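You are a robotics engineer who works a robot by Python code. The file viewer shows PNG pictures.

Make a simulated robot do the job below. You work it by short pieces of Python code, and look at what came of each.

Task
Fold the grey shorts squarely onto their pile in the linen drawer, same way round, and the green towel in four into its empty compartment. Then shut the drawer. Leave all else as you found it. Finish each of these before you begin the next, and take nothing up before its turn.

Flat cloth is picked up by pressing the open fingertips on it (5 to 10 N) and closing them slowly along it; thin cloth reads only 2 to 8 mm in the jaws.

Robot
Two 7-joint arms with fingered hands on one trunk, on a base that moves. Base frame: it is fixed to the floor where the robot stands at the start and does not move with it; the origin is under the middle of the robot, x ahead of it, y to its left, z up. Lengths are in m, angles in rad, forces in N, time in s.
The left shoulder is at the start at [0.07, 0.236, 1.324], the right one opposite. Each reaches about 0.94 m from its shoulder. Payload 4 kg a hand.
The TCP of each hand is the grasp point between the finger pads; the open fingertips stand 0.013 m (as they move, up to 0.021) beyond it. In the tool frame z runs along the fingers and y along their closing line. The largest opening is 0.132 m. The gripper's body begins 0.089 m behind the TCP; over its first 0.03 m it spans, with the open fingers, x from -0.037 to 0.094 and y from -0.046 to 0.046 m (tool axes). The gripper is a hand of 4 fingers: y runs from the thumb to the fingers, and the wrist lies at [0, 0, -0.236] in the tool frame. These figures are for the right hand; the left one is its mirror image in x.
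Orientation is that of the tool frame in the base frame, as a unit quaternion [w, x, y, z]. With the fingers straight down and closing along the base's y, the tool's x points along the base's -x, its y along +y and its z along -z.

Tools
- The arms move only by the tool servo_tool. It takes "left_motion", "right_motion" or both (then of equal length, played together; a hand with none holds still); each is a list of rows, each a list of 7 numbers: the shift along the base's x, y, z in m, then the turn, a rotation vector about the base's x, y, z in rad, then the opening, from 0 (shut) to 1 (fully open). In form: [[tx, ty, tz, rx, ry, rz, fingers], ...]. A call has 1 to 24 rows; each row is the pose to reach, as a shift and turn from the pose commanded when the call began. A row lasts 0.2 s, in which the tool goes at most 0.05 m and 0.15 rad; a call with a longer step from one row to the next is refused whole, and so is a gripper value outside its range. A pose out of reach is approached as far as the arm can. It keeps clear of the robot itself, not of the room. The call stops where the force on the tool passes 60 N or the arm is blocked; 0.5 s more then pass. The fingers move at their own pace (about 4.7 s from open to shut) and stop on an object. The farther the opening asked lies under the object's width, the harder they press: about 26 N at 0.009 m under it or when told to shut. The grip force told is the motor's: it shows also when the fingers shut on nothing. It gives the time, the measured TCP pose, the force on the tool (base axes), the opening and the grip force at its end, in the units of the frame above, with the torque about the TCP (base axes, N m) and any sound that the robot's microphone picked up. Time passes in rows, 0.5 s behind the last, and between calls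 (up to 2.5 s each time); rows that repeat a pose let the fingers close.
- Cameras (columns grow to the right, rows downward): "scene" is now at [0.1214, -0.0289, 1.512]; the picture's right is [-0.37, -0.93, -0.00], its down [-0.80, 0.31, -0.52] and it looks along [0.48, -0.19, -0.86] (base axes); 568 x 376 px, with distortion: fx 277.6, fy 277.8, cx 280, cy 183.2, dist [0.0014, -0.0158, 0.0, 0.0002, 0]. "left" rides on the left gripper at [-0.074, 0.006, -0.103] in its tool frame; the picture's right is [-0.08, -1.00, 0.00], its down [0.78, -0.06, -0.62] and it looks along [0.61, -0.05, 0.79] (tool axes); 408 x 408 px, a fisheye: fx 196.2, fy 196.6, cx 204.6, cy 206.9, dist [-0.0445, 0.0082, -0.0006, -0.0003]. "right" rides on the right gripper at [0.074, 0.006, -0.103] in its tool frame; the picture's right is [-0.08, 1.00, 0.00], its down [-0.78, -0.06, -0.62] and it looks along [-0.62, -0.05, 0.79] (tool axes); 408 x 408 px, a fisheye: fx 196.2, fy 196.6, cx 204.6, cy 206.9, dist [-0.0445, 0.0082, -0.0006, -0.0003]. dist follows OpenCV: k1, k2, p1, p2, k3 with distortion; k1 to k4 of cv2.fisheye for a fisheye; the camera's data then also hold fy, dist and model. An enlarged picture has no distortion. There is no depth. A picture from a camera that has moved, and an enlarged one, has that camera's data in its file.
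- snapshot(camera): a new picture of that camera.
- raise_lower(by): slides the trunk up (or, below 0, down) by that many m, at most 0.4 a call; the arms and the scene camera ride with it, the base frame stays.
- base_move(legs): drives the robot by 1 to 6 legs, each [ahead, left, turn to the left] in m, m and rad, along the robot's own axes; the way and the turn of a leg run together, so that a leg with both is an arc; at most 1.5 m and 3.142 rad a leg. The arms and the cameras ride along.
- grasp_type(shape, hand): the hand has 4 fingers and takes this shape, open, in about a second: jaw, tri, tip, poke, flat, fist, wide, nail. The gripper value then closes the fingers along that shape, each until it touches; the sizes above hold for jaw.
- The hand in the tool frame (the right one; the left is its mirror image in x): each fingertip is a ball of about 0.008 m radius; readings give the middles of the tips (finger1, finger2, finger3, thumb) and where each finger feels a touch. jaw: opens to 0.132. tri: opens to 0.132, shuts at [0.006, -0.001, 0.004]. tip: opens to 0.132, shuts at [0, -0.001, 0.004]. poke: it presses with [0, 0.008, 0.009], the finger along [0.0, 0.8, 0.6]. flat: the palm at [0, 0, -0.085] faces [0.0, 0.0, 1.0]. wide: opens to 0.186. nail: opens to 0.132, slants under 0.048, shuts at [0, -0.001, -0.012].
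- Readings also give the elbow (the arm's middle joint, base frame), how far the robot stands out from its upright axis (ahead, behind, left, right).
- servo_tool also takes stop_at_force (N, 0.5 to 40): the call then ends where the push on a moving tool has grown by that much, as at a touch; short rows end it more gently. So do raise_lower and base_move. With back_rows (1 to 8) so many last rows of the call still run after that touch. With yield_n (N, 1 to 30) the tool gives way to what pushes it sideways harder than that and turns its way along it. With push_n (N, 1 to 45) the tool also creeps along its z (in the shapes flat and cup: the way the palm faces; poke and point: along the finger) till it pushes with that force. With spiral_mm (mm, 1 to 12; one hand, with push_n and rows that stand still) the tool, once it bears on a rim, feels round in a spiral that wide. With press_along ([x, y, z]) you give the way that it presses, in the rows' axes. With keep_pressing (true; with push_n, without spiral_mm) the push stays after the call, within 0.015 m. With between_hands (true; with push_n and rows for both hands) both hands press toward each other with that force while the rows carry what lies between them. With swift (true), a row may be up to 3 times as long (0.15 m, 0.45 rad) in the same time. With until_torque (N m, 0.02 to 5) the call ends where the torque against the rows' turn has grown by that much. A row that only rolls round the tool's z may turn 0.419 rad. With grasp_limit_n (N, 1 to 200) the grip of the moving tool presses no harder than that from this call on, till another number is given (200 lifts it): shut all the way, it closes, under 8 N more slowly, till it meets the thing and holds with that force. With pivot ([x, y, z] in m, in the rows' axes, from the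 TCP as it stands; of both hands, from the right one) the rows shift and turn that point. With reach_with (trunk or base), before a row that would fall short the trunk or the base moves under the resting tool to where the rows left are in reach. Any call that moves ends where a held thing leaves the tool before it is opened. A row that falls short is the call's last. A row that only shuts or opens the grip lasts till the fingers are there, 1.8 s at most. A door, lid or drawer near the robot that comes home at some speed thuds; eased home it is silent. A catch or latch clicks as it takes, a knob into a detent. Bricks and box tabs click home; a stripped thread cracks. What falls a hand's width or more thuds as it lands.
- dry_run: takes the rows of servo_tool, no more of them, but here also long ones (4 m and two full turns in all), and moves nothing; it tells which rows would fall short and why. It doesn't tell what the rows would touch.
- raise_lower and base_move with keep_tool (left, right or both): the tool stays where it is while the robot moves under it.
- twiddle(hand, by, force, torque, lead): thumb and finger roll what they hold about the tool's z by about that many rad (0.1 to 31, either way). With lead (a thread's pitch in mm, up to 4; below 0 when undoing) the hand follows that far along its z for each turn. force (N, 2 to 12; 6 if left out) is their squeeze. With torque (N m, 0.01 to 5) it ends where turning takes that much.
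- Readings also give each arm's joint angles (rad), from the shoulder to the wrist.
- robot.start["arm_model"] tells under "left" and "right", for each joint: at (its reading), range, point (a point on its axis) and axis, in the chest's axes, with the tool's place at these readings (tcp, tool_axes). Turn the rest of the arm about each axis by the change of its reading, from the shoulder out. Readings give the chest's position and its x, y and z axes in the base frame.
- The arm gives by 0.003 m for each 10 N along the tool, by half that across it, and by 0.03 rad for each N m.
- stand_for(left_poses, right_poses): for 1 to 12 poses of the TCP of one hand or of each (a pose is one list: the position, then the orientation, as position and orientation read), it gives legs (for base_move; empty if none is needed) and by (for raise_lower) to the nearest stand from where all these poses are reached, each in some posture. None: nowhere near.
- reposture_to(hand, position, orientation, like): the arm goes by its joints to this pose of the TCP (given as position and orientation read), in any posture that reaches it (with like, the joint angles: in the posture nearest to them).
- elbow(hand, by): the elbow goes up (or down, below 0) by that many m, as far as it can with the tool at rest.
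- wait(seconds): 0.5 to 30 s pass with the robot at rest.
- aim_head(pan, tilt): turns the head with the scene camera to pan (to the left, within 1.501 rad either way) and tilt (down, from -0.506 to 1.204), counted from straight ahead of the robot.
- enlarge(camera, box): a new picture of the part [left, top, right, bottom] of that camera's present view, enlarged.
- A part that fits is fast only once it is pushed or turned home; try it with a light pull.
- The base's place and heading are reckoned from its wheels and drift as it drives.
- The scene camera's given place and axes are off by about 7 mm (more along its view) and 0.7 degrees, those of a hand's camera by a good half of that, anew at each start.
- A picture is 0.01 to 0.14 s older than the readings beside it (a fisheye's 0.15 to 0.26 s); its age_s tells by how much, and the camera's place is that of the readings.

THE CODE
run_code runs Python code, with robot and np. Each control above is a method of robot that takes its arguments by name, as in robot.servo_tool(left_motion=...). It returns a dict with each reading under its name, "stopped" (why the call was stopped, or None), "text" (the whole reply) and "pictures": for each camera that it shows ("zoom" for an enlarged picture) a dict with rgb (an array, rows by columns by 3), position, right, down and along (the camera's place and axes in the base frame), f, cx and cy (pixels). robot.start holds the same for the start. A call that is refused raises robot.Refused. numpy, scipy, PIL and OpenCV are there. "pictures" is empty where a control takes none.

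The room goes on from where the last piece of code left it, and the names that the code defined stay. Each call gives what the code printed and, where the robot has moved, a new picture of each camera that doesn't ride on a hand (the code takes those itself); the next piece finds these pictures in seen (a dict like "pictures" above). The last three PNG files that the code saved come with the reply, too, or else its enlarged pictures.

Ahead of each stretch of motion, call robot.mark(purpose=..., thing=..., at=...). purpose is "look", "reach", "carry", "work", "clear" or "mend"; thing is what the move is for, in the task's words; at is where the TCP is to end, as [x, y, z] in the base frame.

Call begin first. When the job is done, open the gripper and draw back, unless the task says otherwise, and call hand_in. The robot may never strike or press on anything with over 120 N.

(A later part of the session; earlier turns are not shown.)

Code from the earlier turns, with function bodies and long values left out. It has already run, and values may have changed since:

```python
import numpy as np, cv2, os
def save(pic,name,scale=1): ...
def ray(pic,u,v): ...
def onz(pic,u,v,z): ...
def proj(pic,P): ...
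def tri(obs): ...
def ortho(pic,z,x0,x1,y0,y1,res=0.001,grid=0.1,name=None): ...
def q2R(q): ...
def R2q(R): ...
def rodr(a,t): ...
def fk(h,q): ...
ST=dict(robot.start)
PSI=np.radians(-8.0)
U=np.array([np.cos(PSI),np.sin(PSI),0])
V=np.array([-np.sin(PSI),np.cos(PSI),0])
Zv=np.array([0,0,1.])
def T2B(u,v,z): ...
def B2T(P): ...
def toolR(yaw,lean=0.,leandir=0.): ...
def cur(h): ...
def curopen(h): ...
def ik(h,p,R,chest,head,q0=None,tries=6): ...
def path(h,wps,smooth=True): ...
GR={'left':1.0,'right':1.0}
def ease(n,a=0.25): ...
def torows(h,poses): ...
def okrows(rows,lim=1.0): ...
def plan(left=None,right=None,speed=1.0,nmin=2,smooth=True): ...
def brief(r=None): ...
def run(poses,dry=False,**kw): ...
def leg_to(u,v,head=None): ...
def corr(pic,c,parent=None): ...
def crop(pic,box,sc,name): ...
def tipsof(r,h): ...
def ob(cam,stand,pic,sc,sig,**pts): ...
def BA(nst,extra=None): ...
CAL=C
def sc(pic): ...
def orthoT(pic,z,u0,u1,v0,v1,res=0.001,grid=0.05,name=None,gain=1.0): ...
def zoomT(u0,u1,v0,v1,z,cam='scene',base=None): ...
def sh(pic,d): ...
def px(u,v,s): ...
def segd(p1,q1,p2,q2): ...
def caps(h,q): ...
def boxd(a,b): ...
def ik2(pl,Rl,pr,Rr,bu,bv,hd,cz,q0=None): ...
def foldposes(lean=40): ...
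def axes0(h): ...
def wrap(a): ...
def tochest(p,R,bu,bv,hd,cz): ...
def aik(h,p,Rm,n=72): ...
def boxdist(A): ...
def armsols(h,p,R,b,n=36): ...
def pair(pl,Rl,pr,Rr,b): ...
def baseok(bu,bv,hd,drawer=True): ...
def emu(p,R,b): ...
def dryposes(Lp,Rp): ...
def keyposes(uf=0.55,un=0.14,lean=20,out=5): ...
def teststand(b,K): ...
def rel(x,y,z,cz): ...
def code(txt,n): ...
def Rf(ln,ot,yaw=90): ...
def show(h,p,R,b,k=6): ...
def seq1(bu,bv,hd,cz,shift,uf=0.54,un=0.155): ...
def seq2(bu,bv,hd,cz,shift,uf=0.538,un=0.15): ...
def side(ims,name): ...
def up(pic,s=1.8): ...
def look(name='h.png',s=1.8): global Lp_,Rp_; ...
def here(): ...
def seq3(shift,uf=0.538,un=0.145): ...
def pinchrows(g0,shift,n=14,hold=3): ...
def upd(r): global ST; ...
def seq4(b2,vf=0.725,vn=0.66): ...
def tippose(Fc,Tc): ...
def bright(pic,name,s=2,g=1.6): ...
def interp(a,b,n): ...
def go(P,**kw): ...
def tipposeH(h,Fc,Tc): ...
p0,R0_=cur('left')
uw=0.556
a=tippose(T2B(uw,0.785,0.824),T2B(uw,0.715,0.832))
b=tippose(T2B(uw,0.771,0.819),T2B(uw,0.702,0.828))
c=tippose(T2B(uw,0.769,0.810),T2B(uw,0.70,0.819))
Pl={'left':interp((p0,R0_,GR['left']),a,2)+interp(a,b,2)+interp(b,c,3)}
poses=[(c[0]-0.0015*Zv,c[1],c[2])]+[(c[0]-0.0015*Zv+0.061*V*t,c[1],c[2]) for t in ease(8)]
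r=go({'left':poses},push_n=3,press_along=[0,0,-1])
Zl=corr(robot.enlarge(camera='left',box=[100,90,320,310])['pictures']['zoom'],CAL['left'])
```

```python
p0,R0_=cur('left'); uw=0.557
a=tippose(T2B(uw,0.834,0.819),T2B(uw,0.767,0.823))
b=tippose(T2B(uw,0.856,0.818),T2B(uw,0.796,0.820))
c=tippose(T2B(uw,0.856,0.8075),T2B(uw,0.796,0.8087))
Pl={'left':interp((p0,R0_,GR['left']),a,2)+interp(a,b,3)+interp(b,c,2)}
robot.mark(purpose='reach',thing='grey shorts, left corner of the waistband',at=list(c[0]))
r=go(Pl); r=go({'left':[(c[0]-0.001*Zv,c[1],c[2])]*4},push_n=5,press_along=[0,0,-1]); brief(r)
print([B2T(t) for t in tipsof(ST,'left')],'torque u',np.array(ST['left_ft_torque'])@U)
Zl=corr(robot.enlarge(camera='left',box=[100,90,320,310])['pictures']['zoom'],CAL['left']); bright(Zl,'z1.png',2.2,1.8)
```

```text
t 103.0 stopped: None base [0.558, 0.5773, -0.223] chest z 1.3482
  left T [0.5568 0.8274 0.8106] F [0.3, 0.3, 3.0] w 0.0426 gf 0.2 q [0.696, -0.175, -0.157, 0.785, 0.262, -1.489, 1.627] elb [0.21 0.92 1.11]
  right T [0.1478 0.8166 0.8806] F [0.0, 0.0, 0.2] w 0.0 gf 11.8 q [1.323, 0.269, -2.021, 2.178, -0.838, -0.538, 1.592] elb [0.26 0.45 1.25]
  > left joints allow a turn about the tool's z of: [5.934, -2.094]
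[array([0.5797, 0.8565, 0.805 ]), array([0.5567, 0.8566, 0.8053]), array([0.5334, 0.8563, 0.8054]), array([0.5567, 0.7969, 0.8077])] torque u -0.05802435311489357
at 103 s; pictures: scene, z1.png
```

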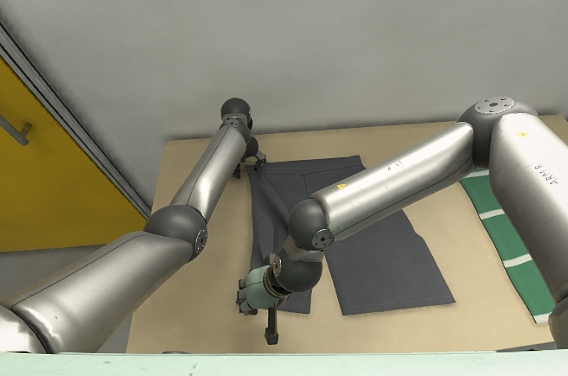

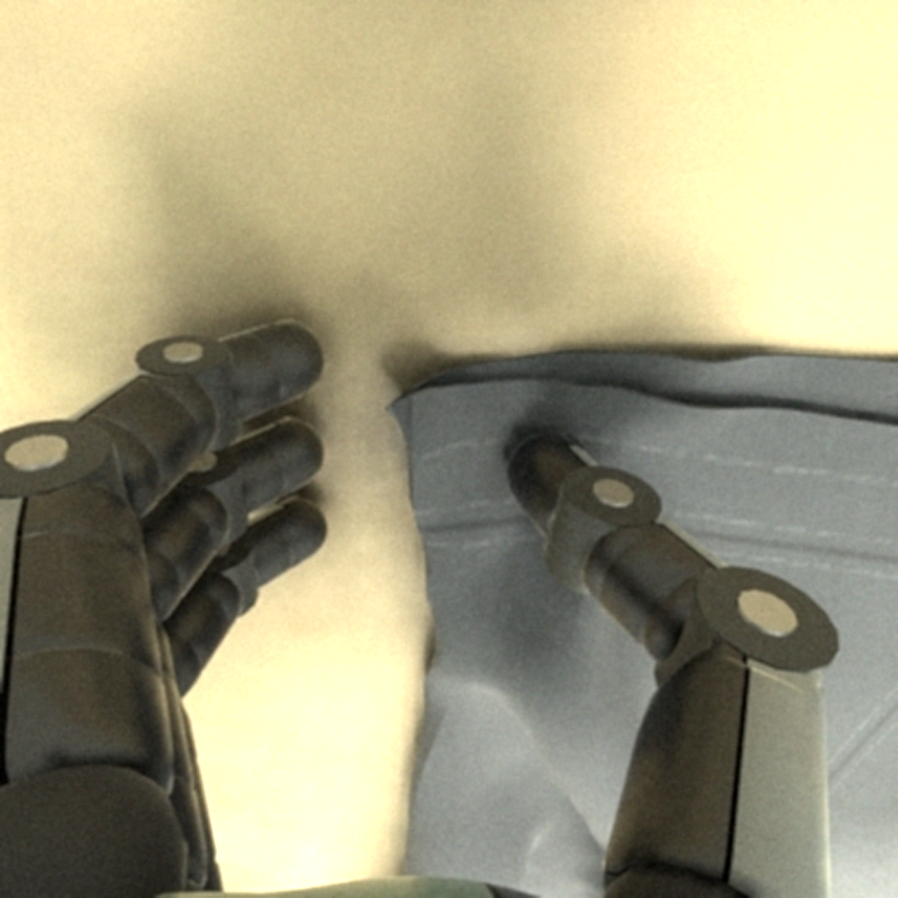

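```python
robot.mark(purpose='work',thing='grey shorts, left corner of the waistband',at=list(T2B(0.557,0.806,0.811)))
r=upd(robot.servo_tool(left_motion=pinchrows(GR['left'],-0.0205*V,n=10,hold=4),push_n=4,press_along=[0,0,-1],grasp_limit_n=12)); GR['left']=0.0; brief(r)
print(ST['left_fingertips'])
Zl=corr(robot.enlarge(camera='left',box=[130,110,290,270])['pictures']['zoom'],CAL['left']); bright(Zl,'z1.png',2.2,1.9)
```

```text
t 106.3 stopped: None base [0.558, 0.5773, -0.223] chest z 1.3482
  left T [0.5571 0.8063 0.8093] F [-0.2, 1.3, 4.8] w 0.0099 gf 12.2 q [0.731, -0.206, -0.168, 0.714, 0.271, -1.456, 1.649] elb [0.22 0.91 1.12]
  right T [0.1478 0.8165 0.8806] F [0.2, -0.2, 0.0] w 0.0 gf 12.0 q [1.323, 0.269, -2.021, 2.178, -0.838, -0.538, 1.592] elb [0.26 0.45 1.25]
  > left_touch: [-, [0.0034, 0.0121, 0.0145], -, -]
  > left joints allow a turn about the tool's z of: [5.76, -1.92]
[[-0.0232, 0.0089, 0.0033], [-0.0009, 0.0132, 0.0053], [0.0222, 0.01, 0.0035], [-0.0007, -0.0079, 0.0005]]
at 106 s; pictures: scene, z1.png
```

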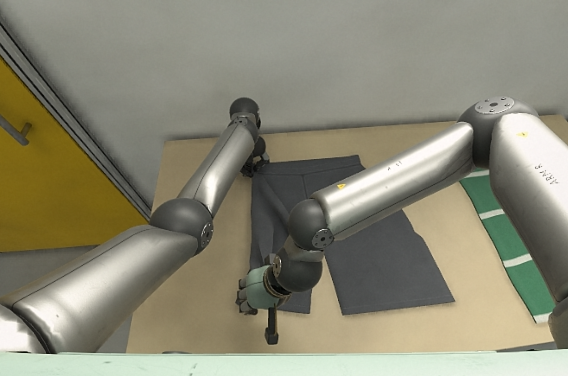

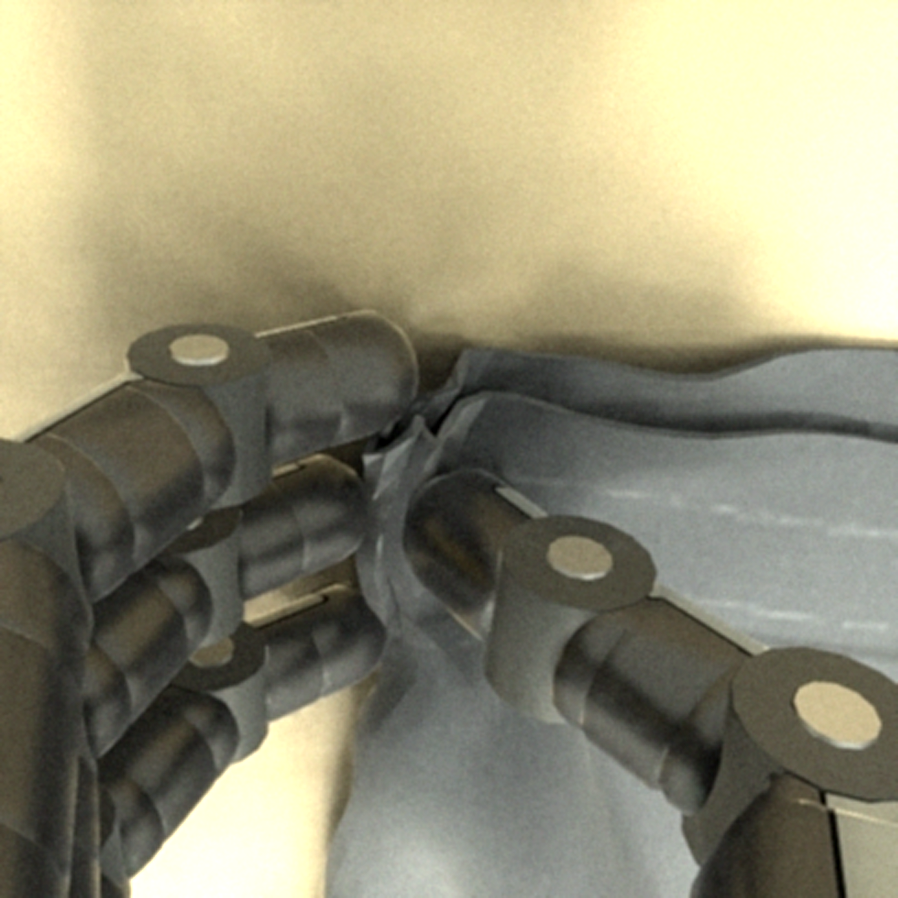

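```python
robot.mark(purpose='work',thing='grey shorts, left half onto the right',at=list(T2B(0.556,0.725,0.89)))
P=plan(left=[(T2B(0.557,0.795,0.835),Rf(2,3),0),(T2B(0.556,0.725,0.89),Rf(8,13),0)],
       right=[(T2B(0.142,0.765,0.915),Rf(28,0),0),(T2B(0.135,0.665,0.965),Rf(40,0),0)],speed=0.4)
d=run(P,dry=True)
if 'every row' in d['text']:
    r=go(P); brief(r); print(ST['left_fingertips'],ST['right_fingertips'])
look()
Zs4=sc(robot.enlarge(camera='scene',box=[200,140,440,335])['pictures']['zoom']); bright(Zs4,'z2.png',2.2,1.5)
```

```text
11 rows; dry: every row is in reach
left fingertips at the last pose, as now bent (base frame): [[1.237, 0.435, 0.892], [1.216, 0.443, 0.885], [1.193, 0.442, 0.88], [1.212, 0.421, 0.886]]
right fingertips at the last pose, as now bent (base frame): [[0.766, 0.43, 0.962], [0.79, 0.437, 0.966], [0.811, 0.425, 0.962], [0.788, 0.422, 0.958]]
t 109.3 stopped: None base [0.558, 0.5773, -0.223] chest z 1.3485
  left T [0.5556 0.7245 0.8881] F [-0.9, 0.0, -0.2] w 0.0057 gf 12.0 q [0.724, -0.232, -0.618, 0.923, 0.496, -1.557, 1.806] elb [0.21 0.89 1.12]
  right T [0.1351 0.664  0.9648] F [0.6, 0.1, -0.5] w 0.0 gf 12.2 q [1.4, 1.211, -2.08, 2.499, -0.555, -0.169, 0.866] elb [0.05 0.21 1.31]
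  > left joints allow a turn about the tool's z of: [6.283, -0.524]
  > right joints allow a turn about the tool's z of: [2.094, -3.84]
[[-0.0233, 0.0062, 0.0027], [0.0003, 0.0126, 0.0057], [0.0225, 0.0054, 0.0036], [-0.0002, -0.0063, 0.0011]] [[0.0233, -0.0022, 0.0019], [-0.0004, 0.0084, 0.0059], [-0.0228, -0.0009, 0.0033], [-0.0004, -0.0069, 0.0027]]
at 109 s; pictures: scene, h.png, z2.png
```

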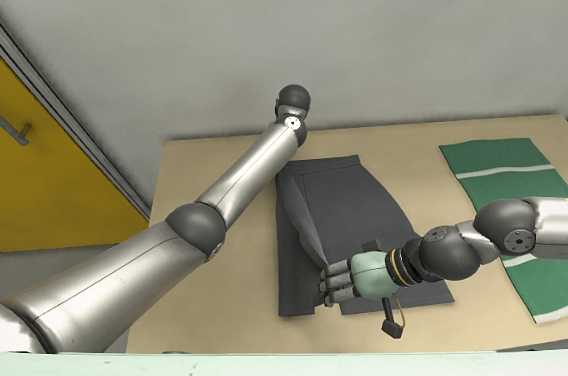

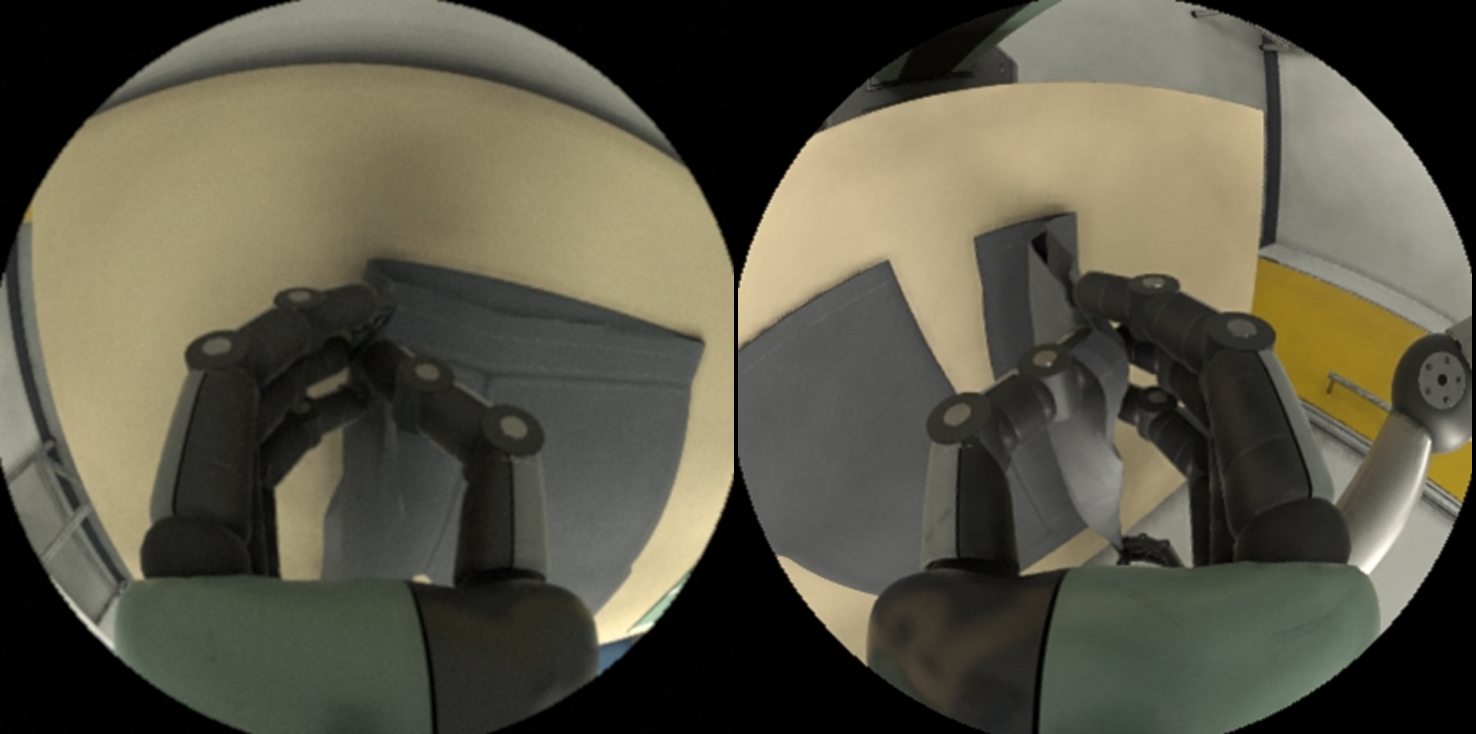

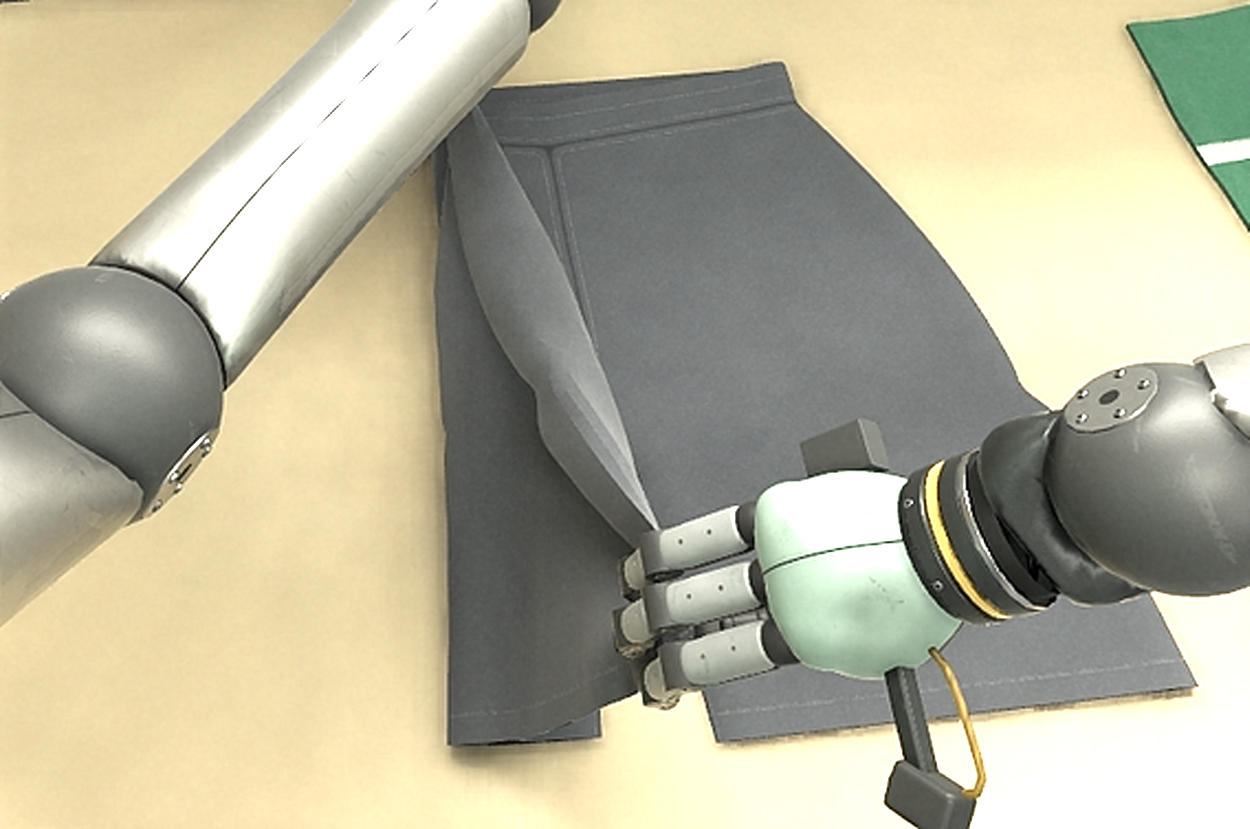

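```python
def seq4(b2):
    b1=here(); b2=(*b2,b1[3]); bm=tuple((np.array(b1)+np.array(b2))/2)
    pl,Rl=cur('left'); pr,Rr=cur('right'); A=(B2T(pl),Rl,B2T(pr),Rr)
    S=[(bm,*A),(b2,*A),
       (b2,(0.562,0.64,0.91),Rf(22,12),(0.13,0.60,0.97),Rf(45,0)),
       (b2,(0.566,0.56,0.885),Rf(35,12),(0.127,0.48,0.92),Rf(50,0)),
       (b2,(0.57,0.495,0.84),Rf(45,12),(0.127,0.385,0.845),Rf(50,0)),
       (b2,(0.57,0.43,0.845),Rf(35,14),(0.127,0.30,0.845),Rf(38,0))]
    Lp=[emu(T2B(*s[1]),s[2],s[0]) for s in S]; Rp=[emu(T2B(*s[3]),s[4],s[0]) for s in S]
    print(b2,baseok(*b2[:3]),[float(round(pair(T2B(*s[1]),s[2],T2B(*s[3]),s[4],s[0])[0],2)) for s in S])
    print(dryposes(Lp,Rp))
seq4((-0.125,0.51,-24)); seq4((-0.10,0.51,-24)); seq4((-0.10,0.52,-30))
```

```text
(-0.125, 0.51, -24, 1.3485) True [0.22, 0.24, 0.16, 0.11, -1.0, -1.0]
every row is in reach
(-0.1, 0.51, -24, 1.3485) True [0.19, 0.12, 0.16, 0.06, 0.3, 0.33]
every row is in reach
(-0.1, 0.52, -30, 1.3485) True [0.21, 0.06, 0.08, 0.03, 0.25, 0.32]
every row is in reach
at 109 s; pictures: scene
```

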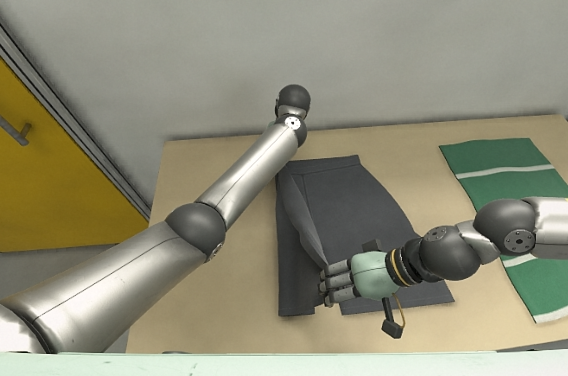

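```python
robot.mark(purpose='work',thing='grey shorts, left half onto the right',at=list(T2B(0.57,0.495,0.84)))
r=upd(robot.base_move(legs=[leg_to(-0.112,0.512,PSI+np.radians(-23))],keep_tool='both')); brief(r); print(here())
look(); S6=sc(robot.snapshot(camera='scene')['pictures']['scene'])
orthoT(S6,0.803,0.0,0.7,0.2,0.9,res=0.0008,name='o.png',gain=1.3);
```

```text
t 115.7 stopped: None base [0.5238, 0.3102, -0.544] chest z 1.3484
  left T [0.5556 0.7331 0.8874] F [-0.8, 0.3, 0.0] w 0.0057 gf 11.9 q [0.178, 0.314, 0.073, 1.682, 0.602, -1.738, 1.3] elb [0.17 0.77 1.03]
  right T [0.1358 0.6709 0.9648] F [0.4, -0.2, -0.6] w 0.0 gf 11.4 q [1.306, -0.068, -1.881, 2.032, -0.677, -0.365, 1.424] elb [0.18 0.19 1.25]
(np.float64(-0.11050443354727417), np.float64(0.5118015730401735), np.float64(-23.168904055116787), 1.3484)
at 116 s; pictures: scene, h.png, o.png
```

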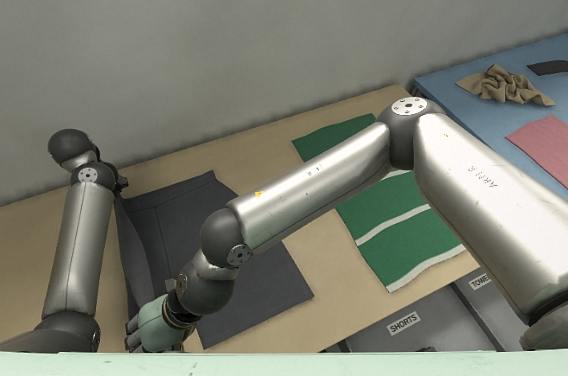

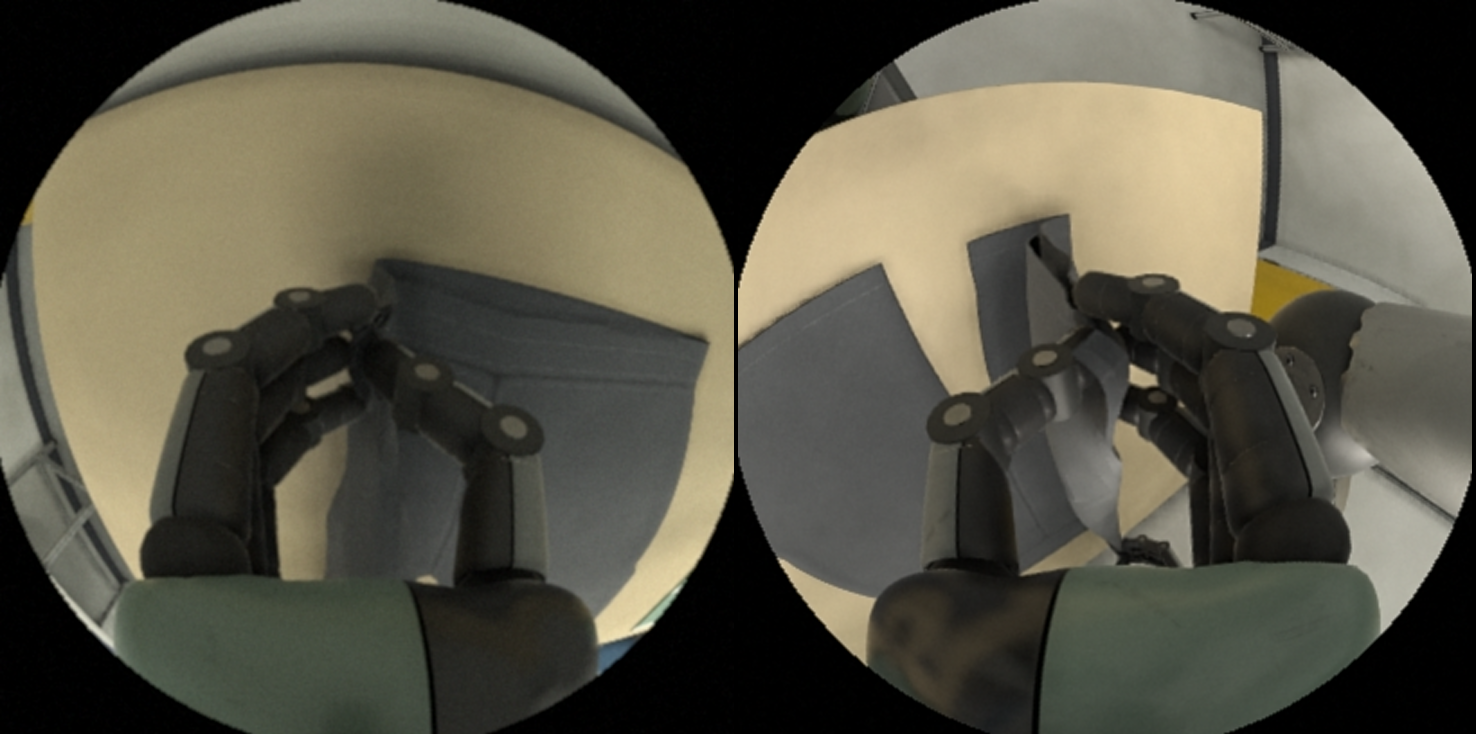

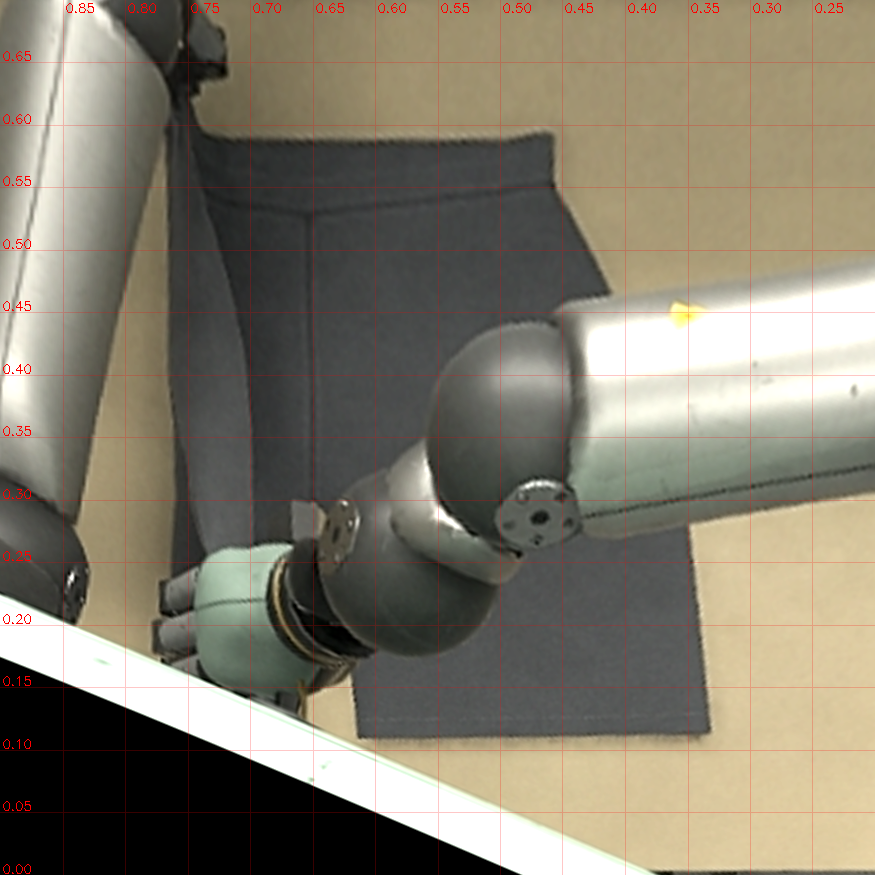

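```python
P=plan(left=[(T2B(0.562,0.65,0.915),Rf(22,12),0),(T2B(0.568,0.56,0.895),Rf(35,12),0),(T2B(0.572,0.502,0.85),Rf(45,12),0)],
       right=[(T2B(0.13,0.59,0.975),Rf(45,0),0),(T2B(0.127,0.48,0.925),Rf(50,0),0),(T2B(0.127,0.40,0.855),Rf(50,0),0)],speed=0.5)
d=run(P,dry=True)
if 'every row' in d['text']:
    r=go(P); brief(r)
look(); S6=sc(robot.snapshot(camera='scene')['pictures']['scene'])
Zs4=sc(robot.enlarge(camera='scene',box=[90,140,350,355])['pictures']['zoom']); bright(Zs4,'z2.png',2.2,1.5)
orthoT(Zs4,0.806,0.05,0.65,0.25,0.8,res=0.0007,name='o.png',gain=1.5);
```

```text
17 rows; dry: every row is in reach
left fingertips at the last pose, as now bent (base frame): [[1.22, 0.207, 0.857], [1.198, 0.217, 0.855], [1.176, 0.213, 0.848], [1.198, 0.199, 0.845]]
right fingertips at the last pose, as now bent (base frame): [[0.72, 0.169, 0.852], [0.744, 0.175, 0.858], [0.766, 0.163, 0.852], [0.742, 0.161, 0.848]]
t 119.7 stopped: None base [0.5238, 0.3103, -0.544] chest z 1.3484
  left T [0.5716 0.4997 0.8499] F [-3.7, 0.1, 0.6] w 0.0053 gf 11.8 q [0.894, -0.065, -0.92, 0.438, 0.351, -1.738, 2.211] elb [0.28 0.55 1.15]
  right T [0.1266 0.3976 0.8543] F [3.2, 0.5, -0.5] w 0.0 gf 12.5 q [1.183, 0.768, -2.124, 1.995, -0.358, 0.143, 0.574] elb [-0.   -0.03  1.23]
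  > left joints allow a turn about the tool's z of: [5.934, -0.873]
  > right joints allow a turn about the tool's z of: [2.443, -3.665]
at 120 s; pictures: scene, h.png, z2.png, o.png
```

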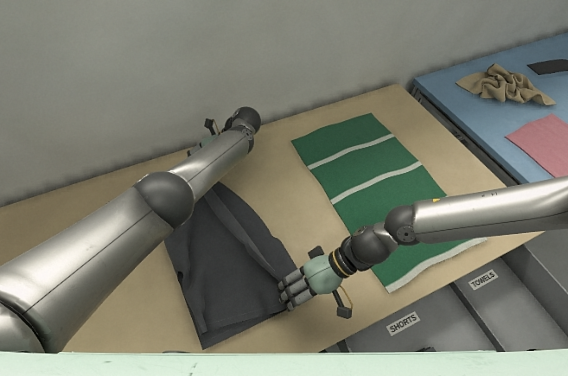

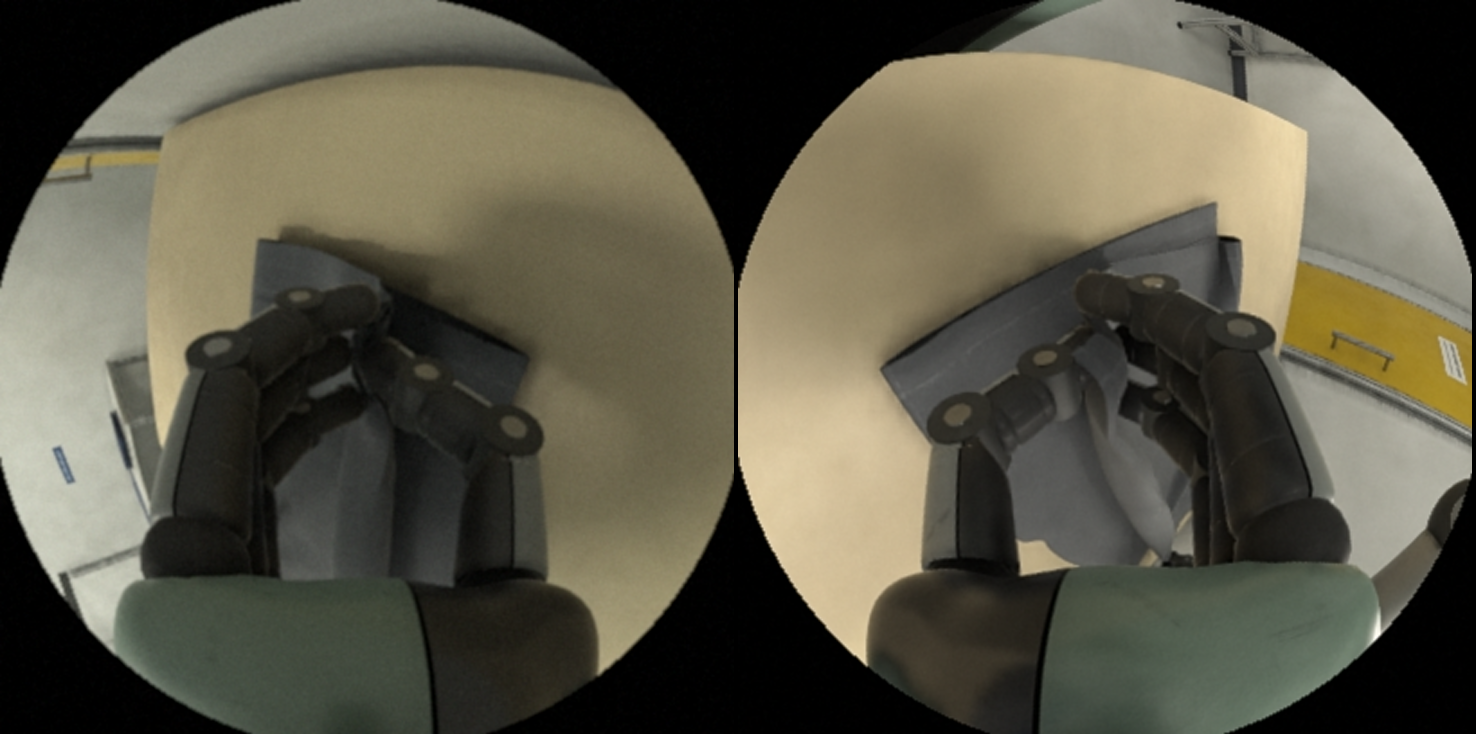

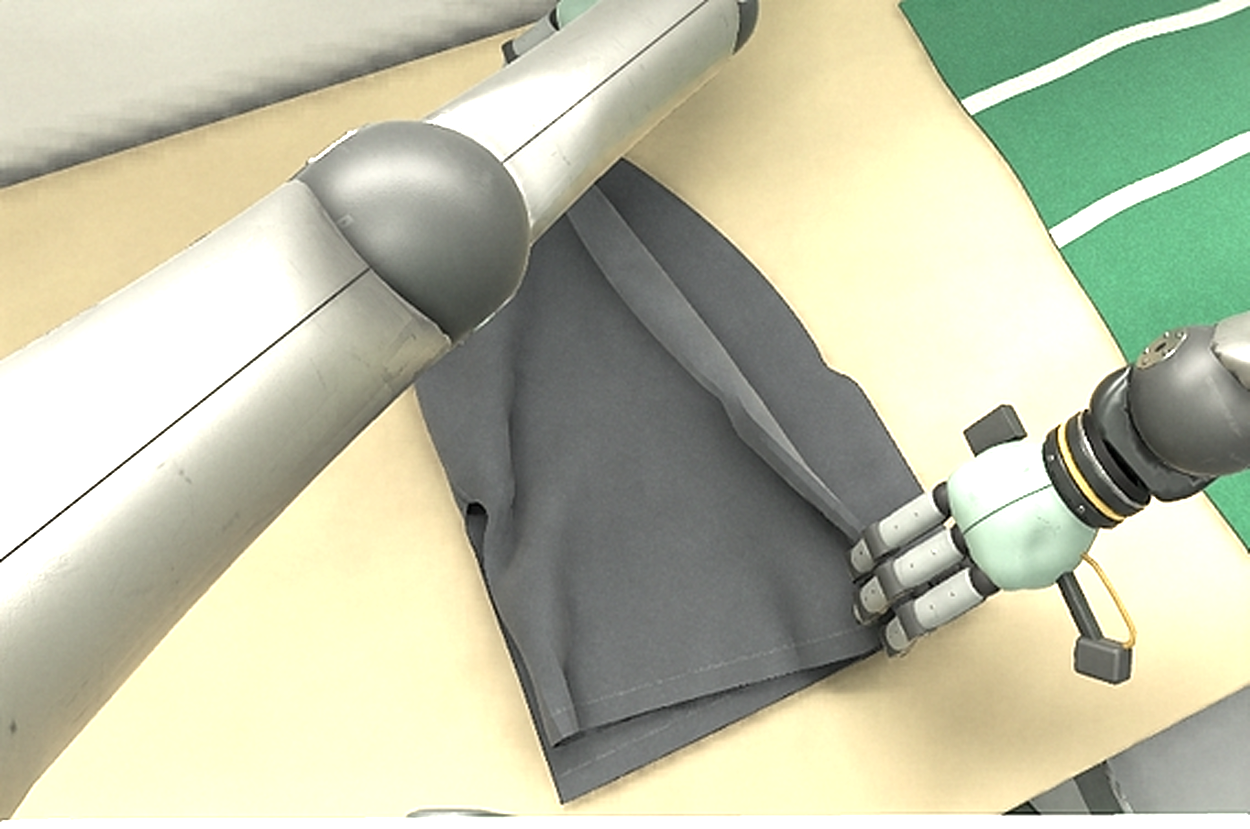

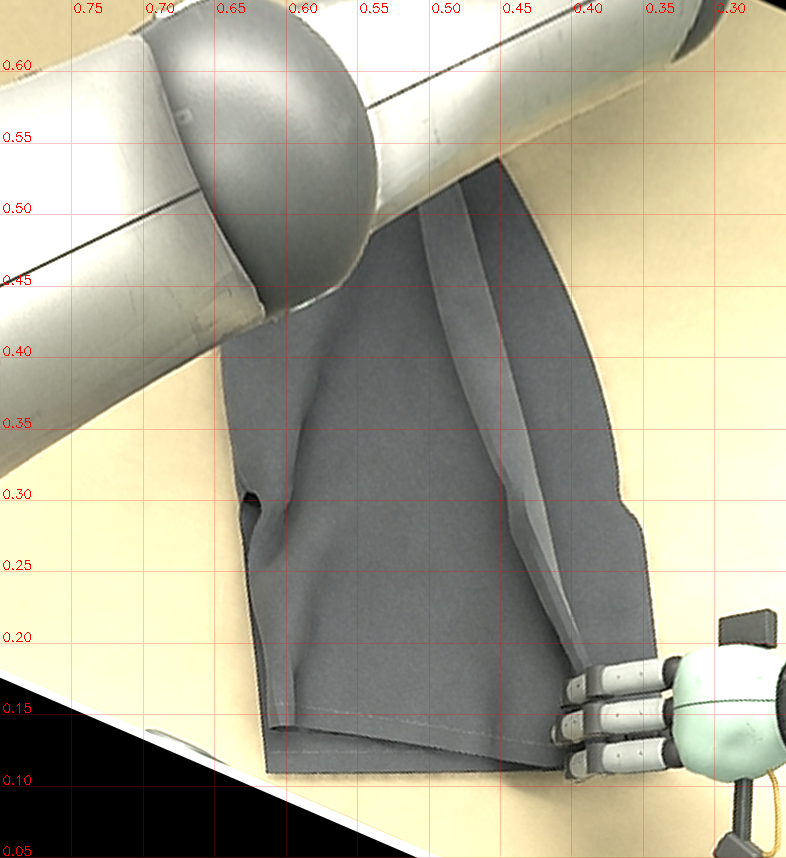

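```python
Lp1=(T2B(0.571,0.486,0.842),Rf(45,12),0.); Rp1=(T2B(0.131,0.386,0.843),Rf(47,0),0.)
l0=(*cur('left'),0.); r0=(*cur('right'),0.)
Lp2=(T2B(0.571,0.478,0.842),Rf(42,12),0.17); Rp2=(T2B(0.131,0.378,0.843),Rf(44,0),0.17)
Lp3=(T2B(0.568,0.425,0.836),Rf(28,14),0.26); Rp3=(T2B(0.131,0.31,0.835),Rf(28,0),0.26)
Lp4=(T2B(0.55,0.415,0.875),Rf(20,16),0.3); Rp4=(T2B(0.14,0.285,0.88),Rf(22,0),0.3)
P={'left':interp(l0,Lp1,3)+interp(Lp1,Lp2,5)+interp(Lp2,Lp3,6)+interp(Lp3,Lp4,3),
   'right':interp(r0,Rp1,3)+interp(Rp1,Rp2,5)+interp(Rp2,Rp3,6)+interp(Rp3,Rp4,3)}
d=run(P,dry=True)
if 'every row' in d['text']:
    robot.mark(purpose='clear',thing='grey shorts',at=list(Rp4[0]))
    r=go(P); brief(r)
look()
Zs4=sc(robot.enlarge(camera='scene',box=[90,140,350,355])['pictures']['zoom']); bright(Zs4,'z2.png',2.2,1.5)
a=orthoT(Zs4,0.806,0.05,0.65,0.25,0.75,res=0.0007,gain=1.5); b=orthoT(Lp_,0.806,0.05,0.65,0.25,0.75,res=0.0007,gain=1.6); side([a,b],'o.png')
```

```text
17 rows; dry: every row is in reach
left fingertips at the last pose, as now bent (base frame): [[1.187, 0.125, 0.881], [1.166, 0.137, 0.874], [1.143, 0.132, 0.868], [1.164, 0.116, 0.872]]
right fingertips at the last pose, as now bent (base frame): [[0.717, 0.054, 0.878], [0.742, 0.062, 0.879], [0.764, 0.051, 0.877], [0.739, 0.045, 0.876]]
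t 124.4 stopped: None base [0.5238, 0.3103, -0.544] chest z 1.3485
  left T [0.5493 0.4147 0.8752] F [-0.3, 0.1, 0.4] w 0.0384 gf 0.1 q [0.663, 0.077, -0.653, 1.138, 0.023, -1.765, 2.489] elb [0.26 0.62 1.09]
  right T [0.1406 0.2859 0.881 ] F [-0.2, 0.1, 0.3] w 0.0384 gf 0.0 q [1.487, 0.796, -2.145, 2.173, -0.757, -0.14, 0.812] elb [ 0.01 -0.04  1.31]
  > left joints allow a turn about the tool's z of: [6.283, -1.92]
  > right joints allow a turn about the tool's z of: [2.269, -3.84]
at 124 s; pictures: scene, h.png, z2.png, o.png
```

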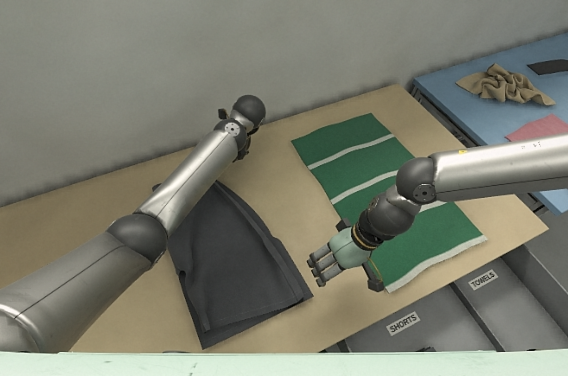

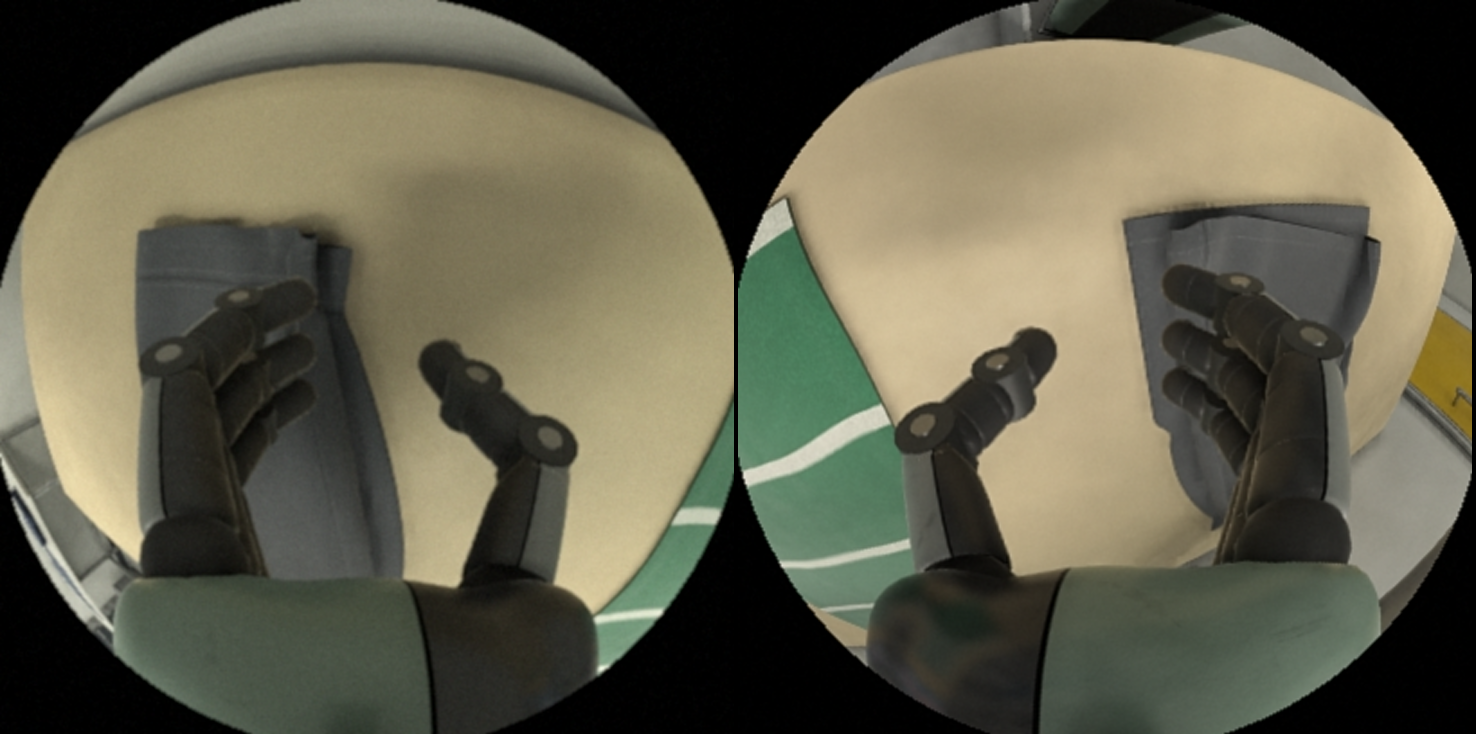

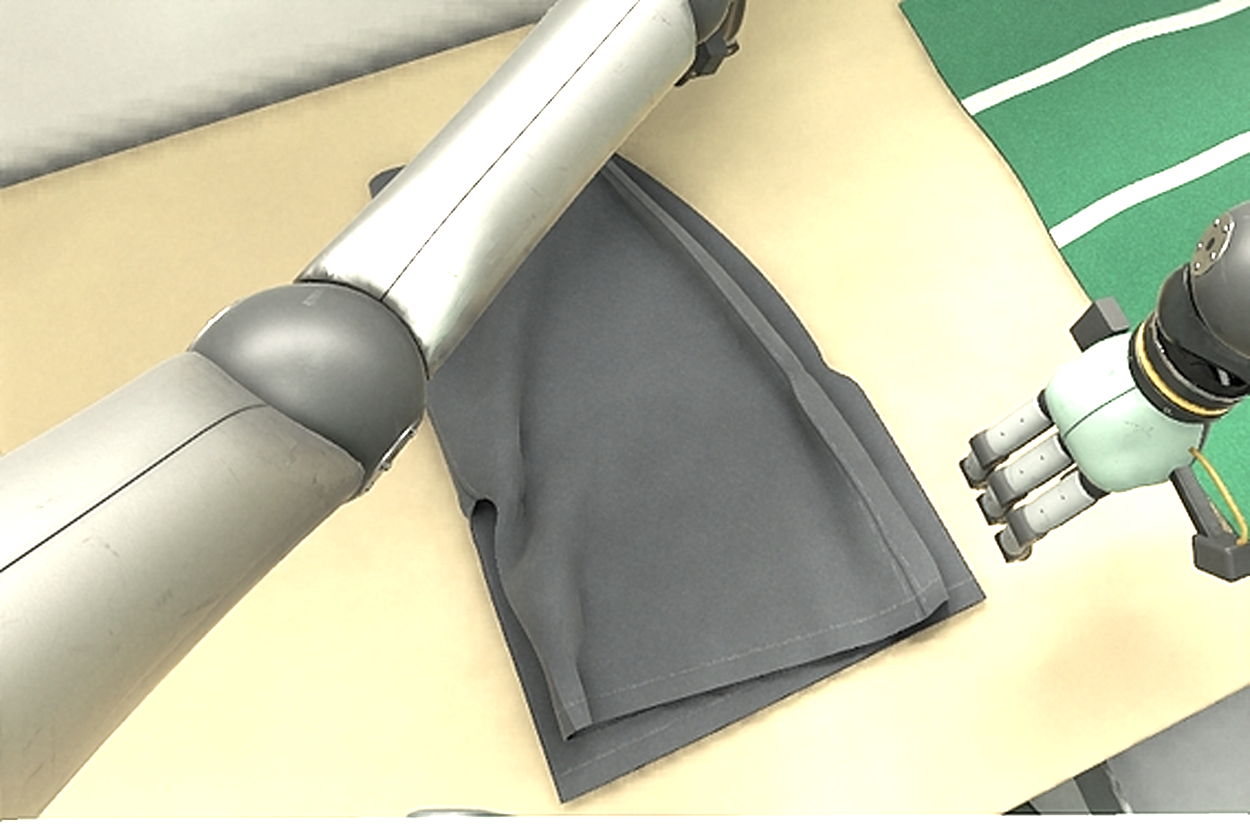

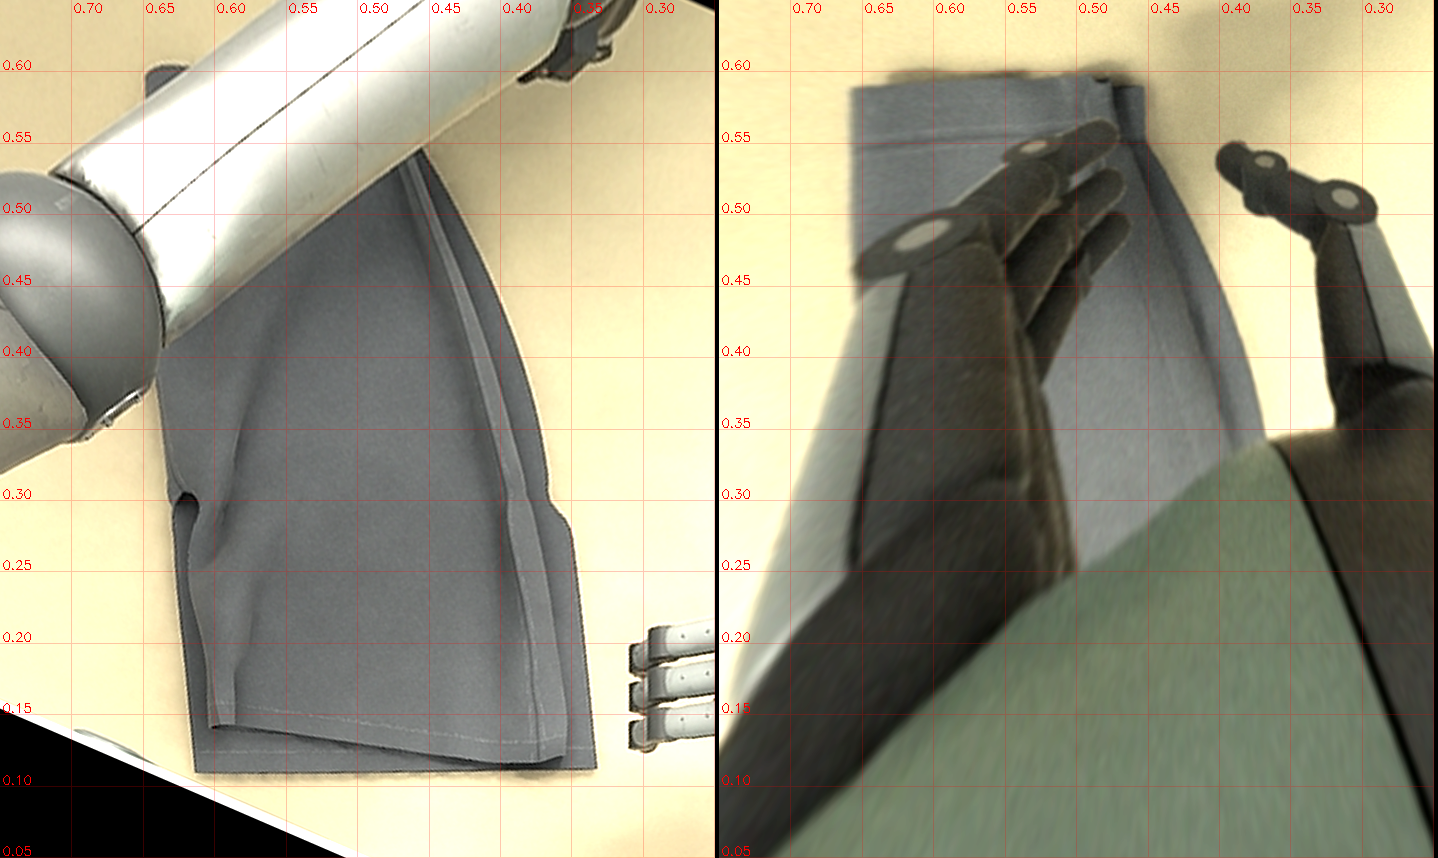

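```python
# finger shape when shut, from the hand picture taken while holding
def toolpt(pic,st_p,st_R,u,v,xp):
    o,d=ray(pic,u,v); o=st_R.inv().apply(o-st_p); d=st_R.inv().apply(d); return o+d*(xp-o[0])/d[0]
pr,Rr=cur('right')
for nm,(u,v),xp in [('f PIP',(1240-738,331),0.035),('f DIP',(1152-738,285),0.033),('t PIP',(957-738,416),0.012),('t DIP',(1043-738,359),0.011),('f PIP edge',(1276-738,335),0.035),('t PIP edge',(925-738,425),0.012),('f outer',(1330-738,495),0.033),('t outer',(924-738,555),0.011)]:
    print(nm,toolpt(Rp_,pr,Rr,*px(u,v,1.8),xp))
def RL(ln): return toolR(0,ln,0)
def RR(ln): return toolR(180,ln,0)
for bu,cz in ((-0.24,1.349),(-0.2,1.349),(-0.24,1.40)):
    b1=(bu,0.505,0,cz); b2=(bu-0.40,0.14,0,cz)
    S=[(b1,0.325,0.505,0.815,0),(b1,0.325,0.505,0.95,20),(b1,0.325,0.505,1.085,42),(b2,-0.075,0.14,0.95,28),(b2,-0.2,0.14,0.83,12),(b2,-0.335,0.14,0.72,0),(b2,-0.31,0.14,0.82,0)]
    out=[pair(T2B(u,v+0.09,z),RL(ln),T2B(u,v-0.09,z),RR(ln),b) for b,u,v,z,ln in S]
    print(bu,cz,[round(float(o[0]),2) for o in out])
    if bu==-0.24 and cz<1.36:
        for o in out: print(None if o[1] is None else (o[1].round(2),o[2].round(2)))
```

```text
f PIP [ 0.035   0.0303 -0.0436]
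f DIP [ 0.033   0.0142 -0.0141]
t PIP [ 0.012  -0.0421 -0.0414]
t DIP [ 0.011  -0.0206 -0.0158]
f PIP edge [ 0.035   0.0384 -0.0457]
t PIP edge [ 0.012  -0.0518 -0.0448]
f outer [ 0.033   0.0338 -0.0844]
t outer [ 0.011 -0.039 -0.083]
-0.24 1.349 [0.09, 0.09, 0.09, 0.09, 0.09, 0.09, 0.09]
(array([ 0.51, -0.18, -0.45,  1.06,  1.25, -1.65, -0.77]), array([ 0.37, -0.1 , -0.3 ,  1.31,  0.18, -1.69, -3.  ]))
(array([ 0.52,  0.21, -0.88,  1.75,  1.14, -1.87, -0.26]), array([ 0.33,  0.12, -0.57,  1.83,  0.44, -1.78, -3.  ]))
(array([ 1.91,  0.39, -2.  ,  2.12, -1.25, -0.61, -3.  ]), array([ 0.88,  0.51, -1.32,  2.13,  1.22, -1.86, -3.  ]))
(array([ 0.46,  0.24, -0.92,  1.83,  1.2 , -1.7 , -0.26]), array([ 0.31,  0.21, -0.69,  1.91,  0.57, -1.65, -3.  ]))
(array([ 0.19,  0.24, -0.92,  1.82,  1.19, -1.71, -0.26]), array([ 0.03,  0.2 , -0.68,  1.9 ,  0.56, -1.65, -3.  ]))
(array([-0.18,  0.03, -0.69,  1.7 ,  1.29, -1.47, -0.6 ]), array([-0.26,  0.15, -0.62,  1.81,  0.49, -1.51, -3.  ]))
(array([ 1.6 ,  0.16, -2.43,  2.02, -0.76, -0.31, -3.  ]), array([-0.04,  0.31, -0.83,  2.03,  0.74, -1.84, -3.  ]))
-0.2 1.349 [0.09, 0.09, 0.09, 0.09, 0.09, 0.09, 0.09]
-0.24 1.4 [0.09, 0.09, 0.09, 0.09, 0.09, 0.09, 0.09]
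at 124 s; pictures: none, as the robot has not moved
```

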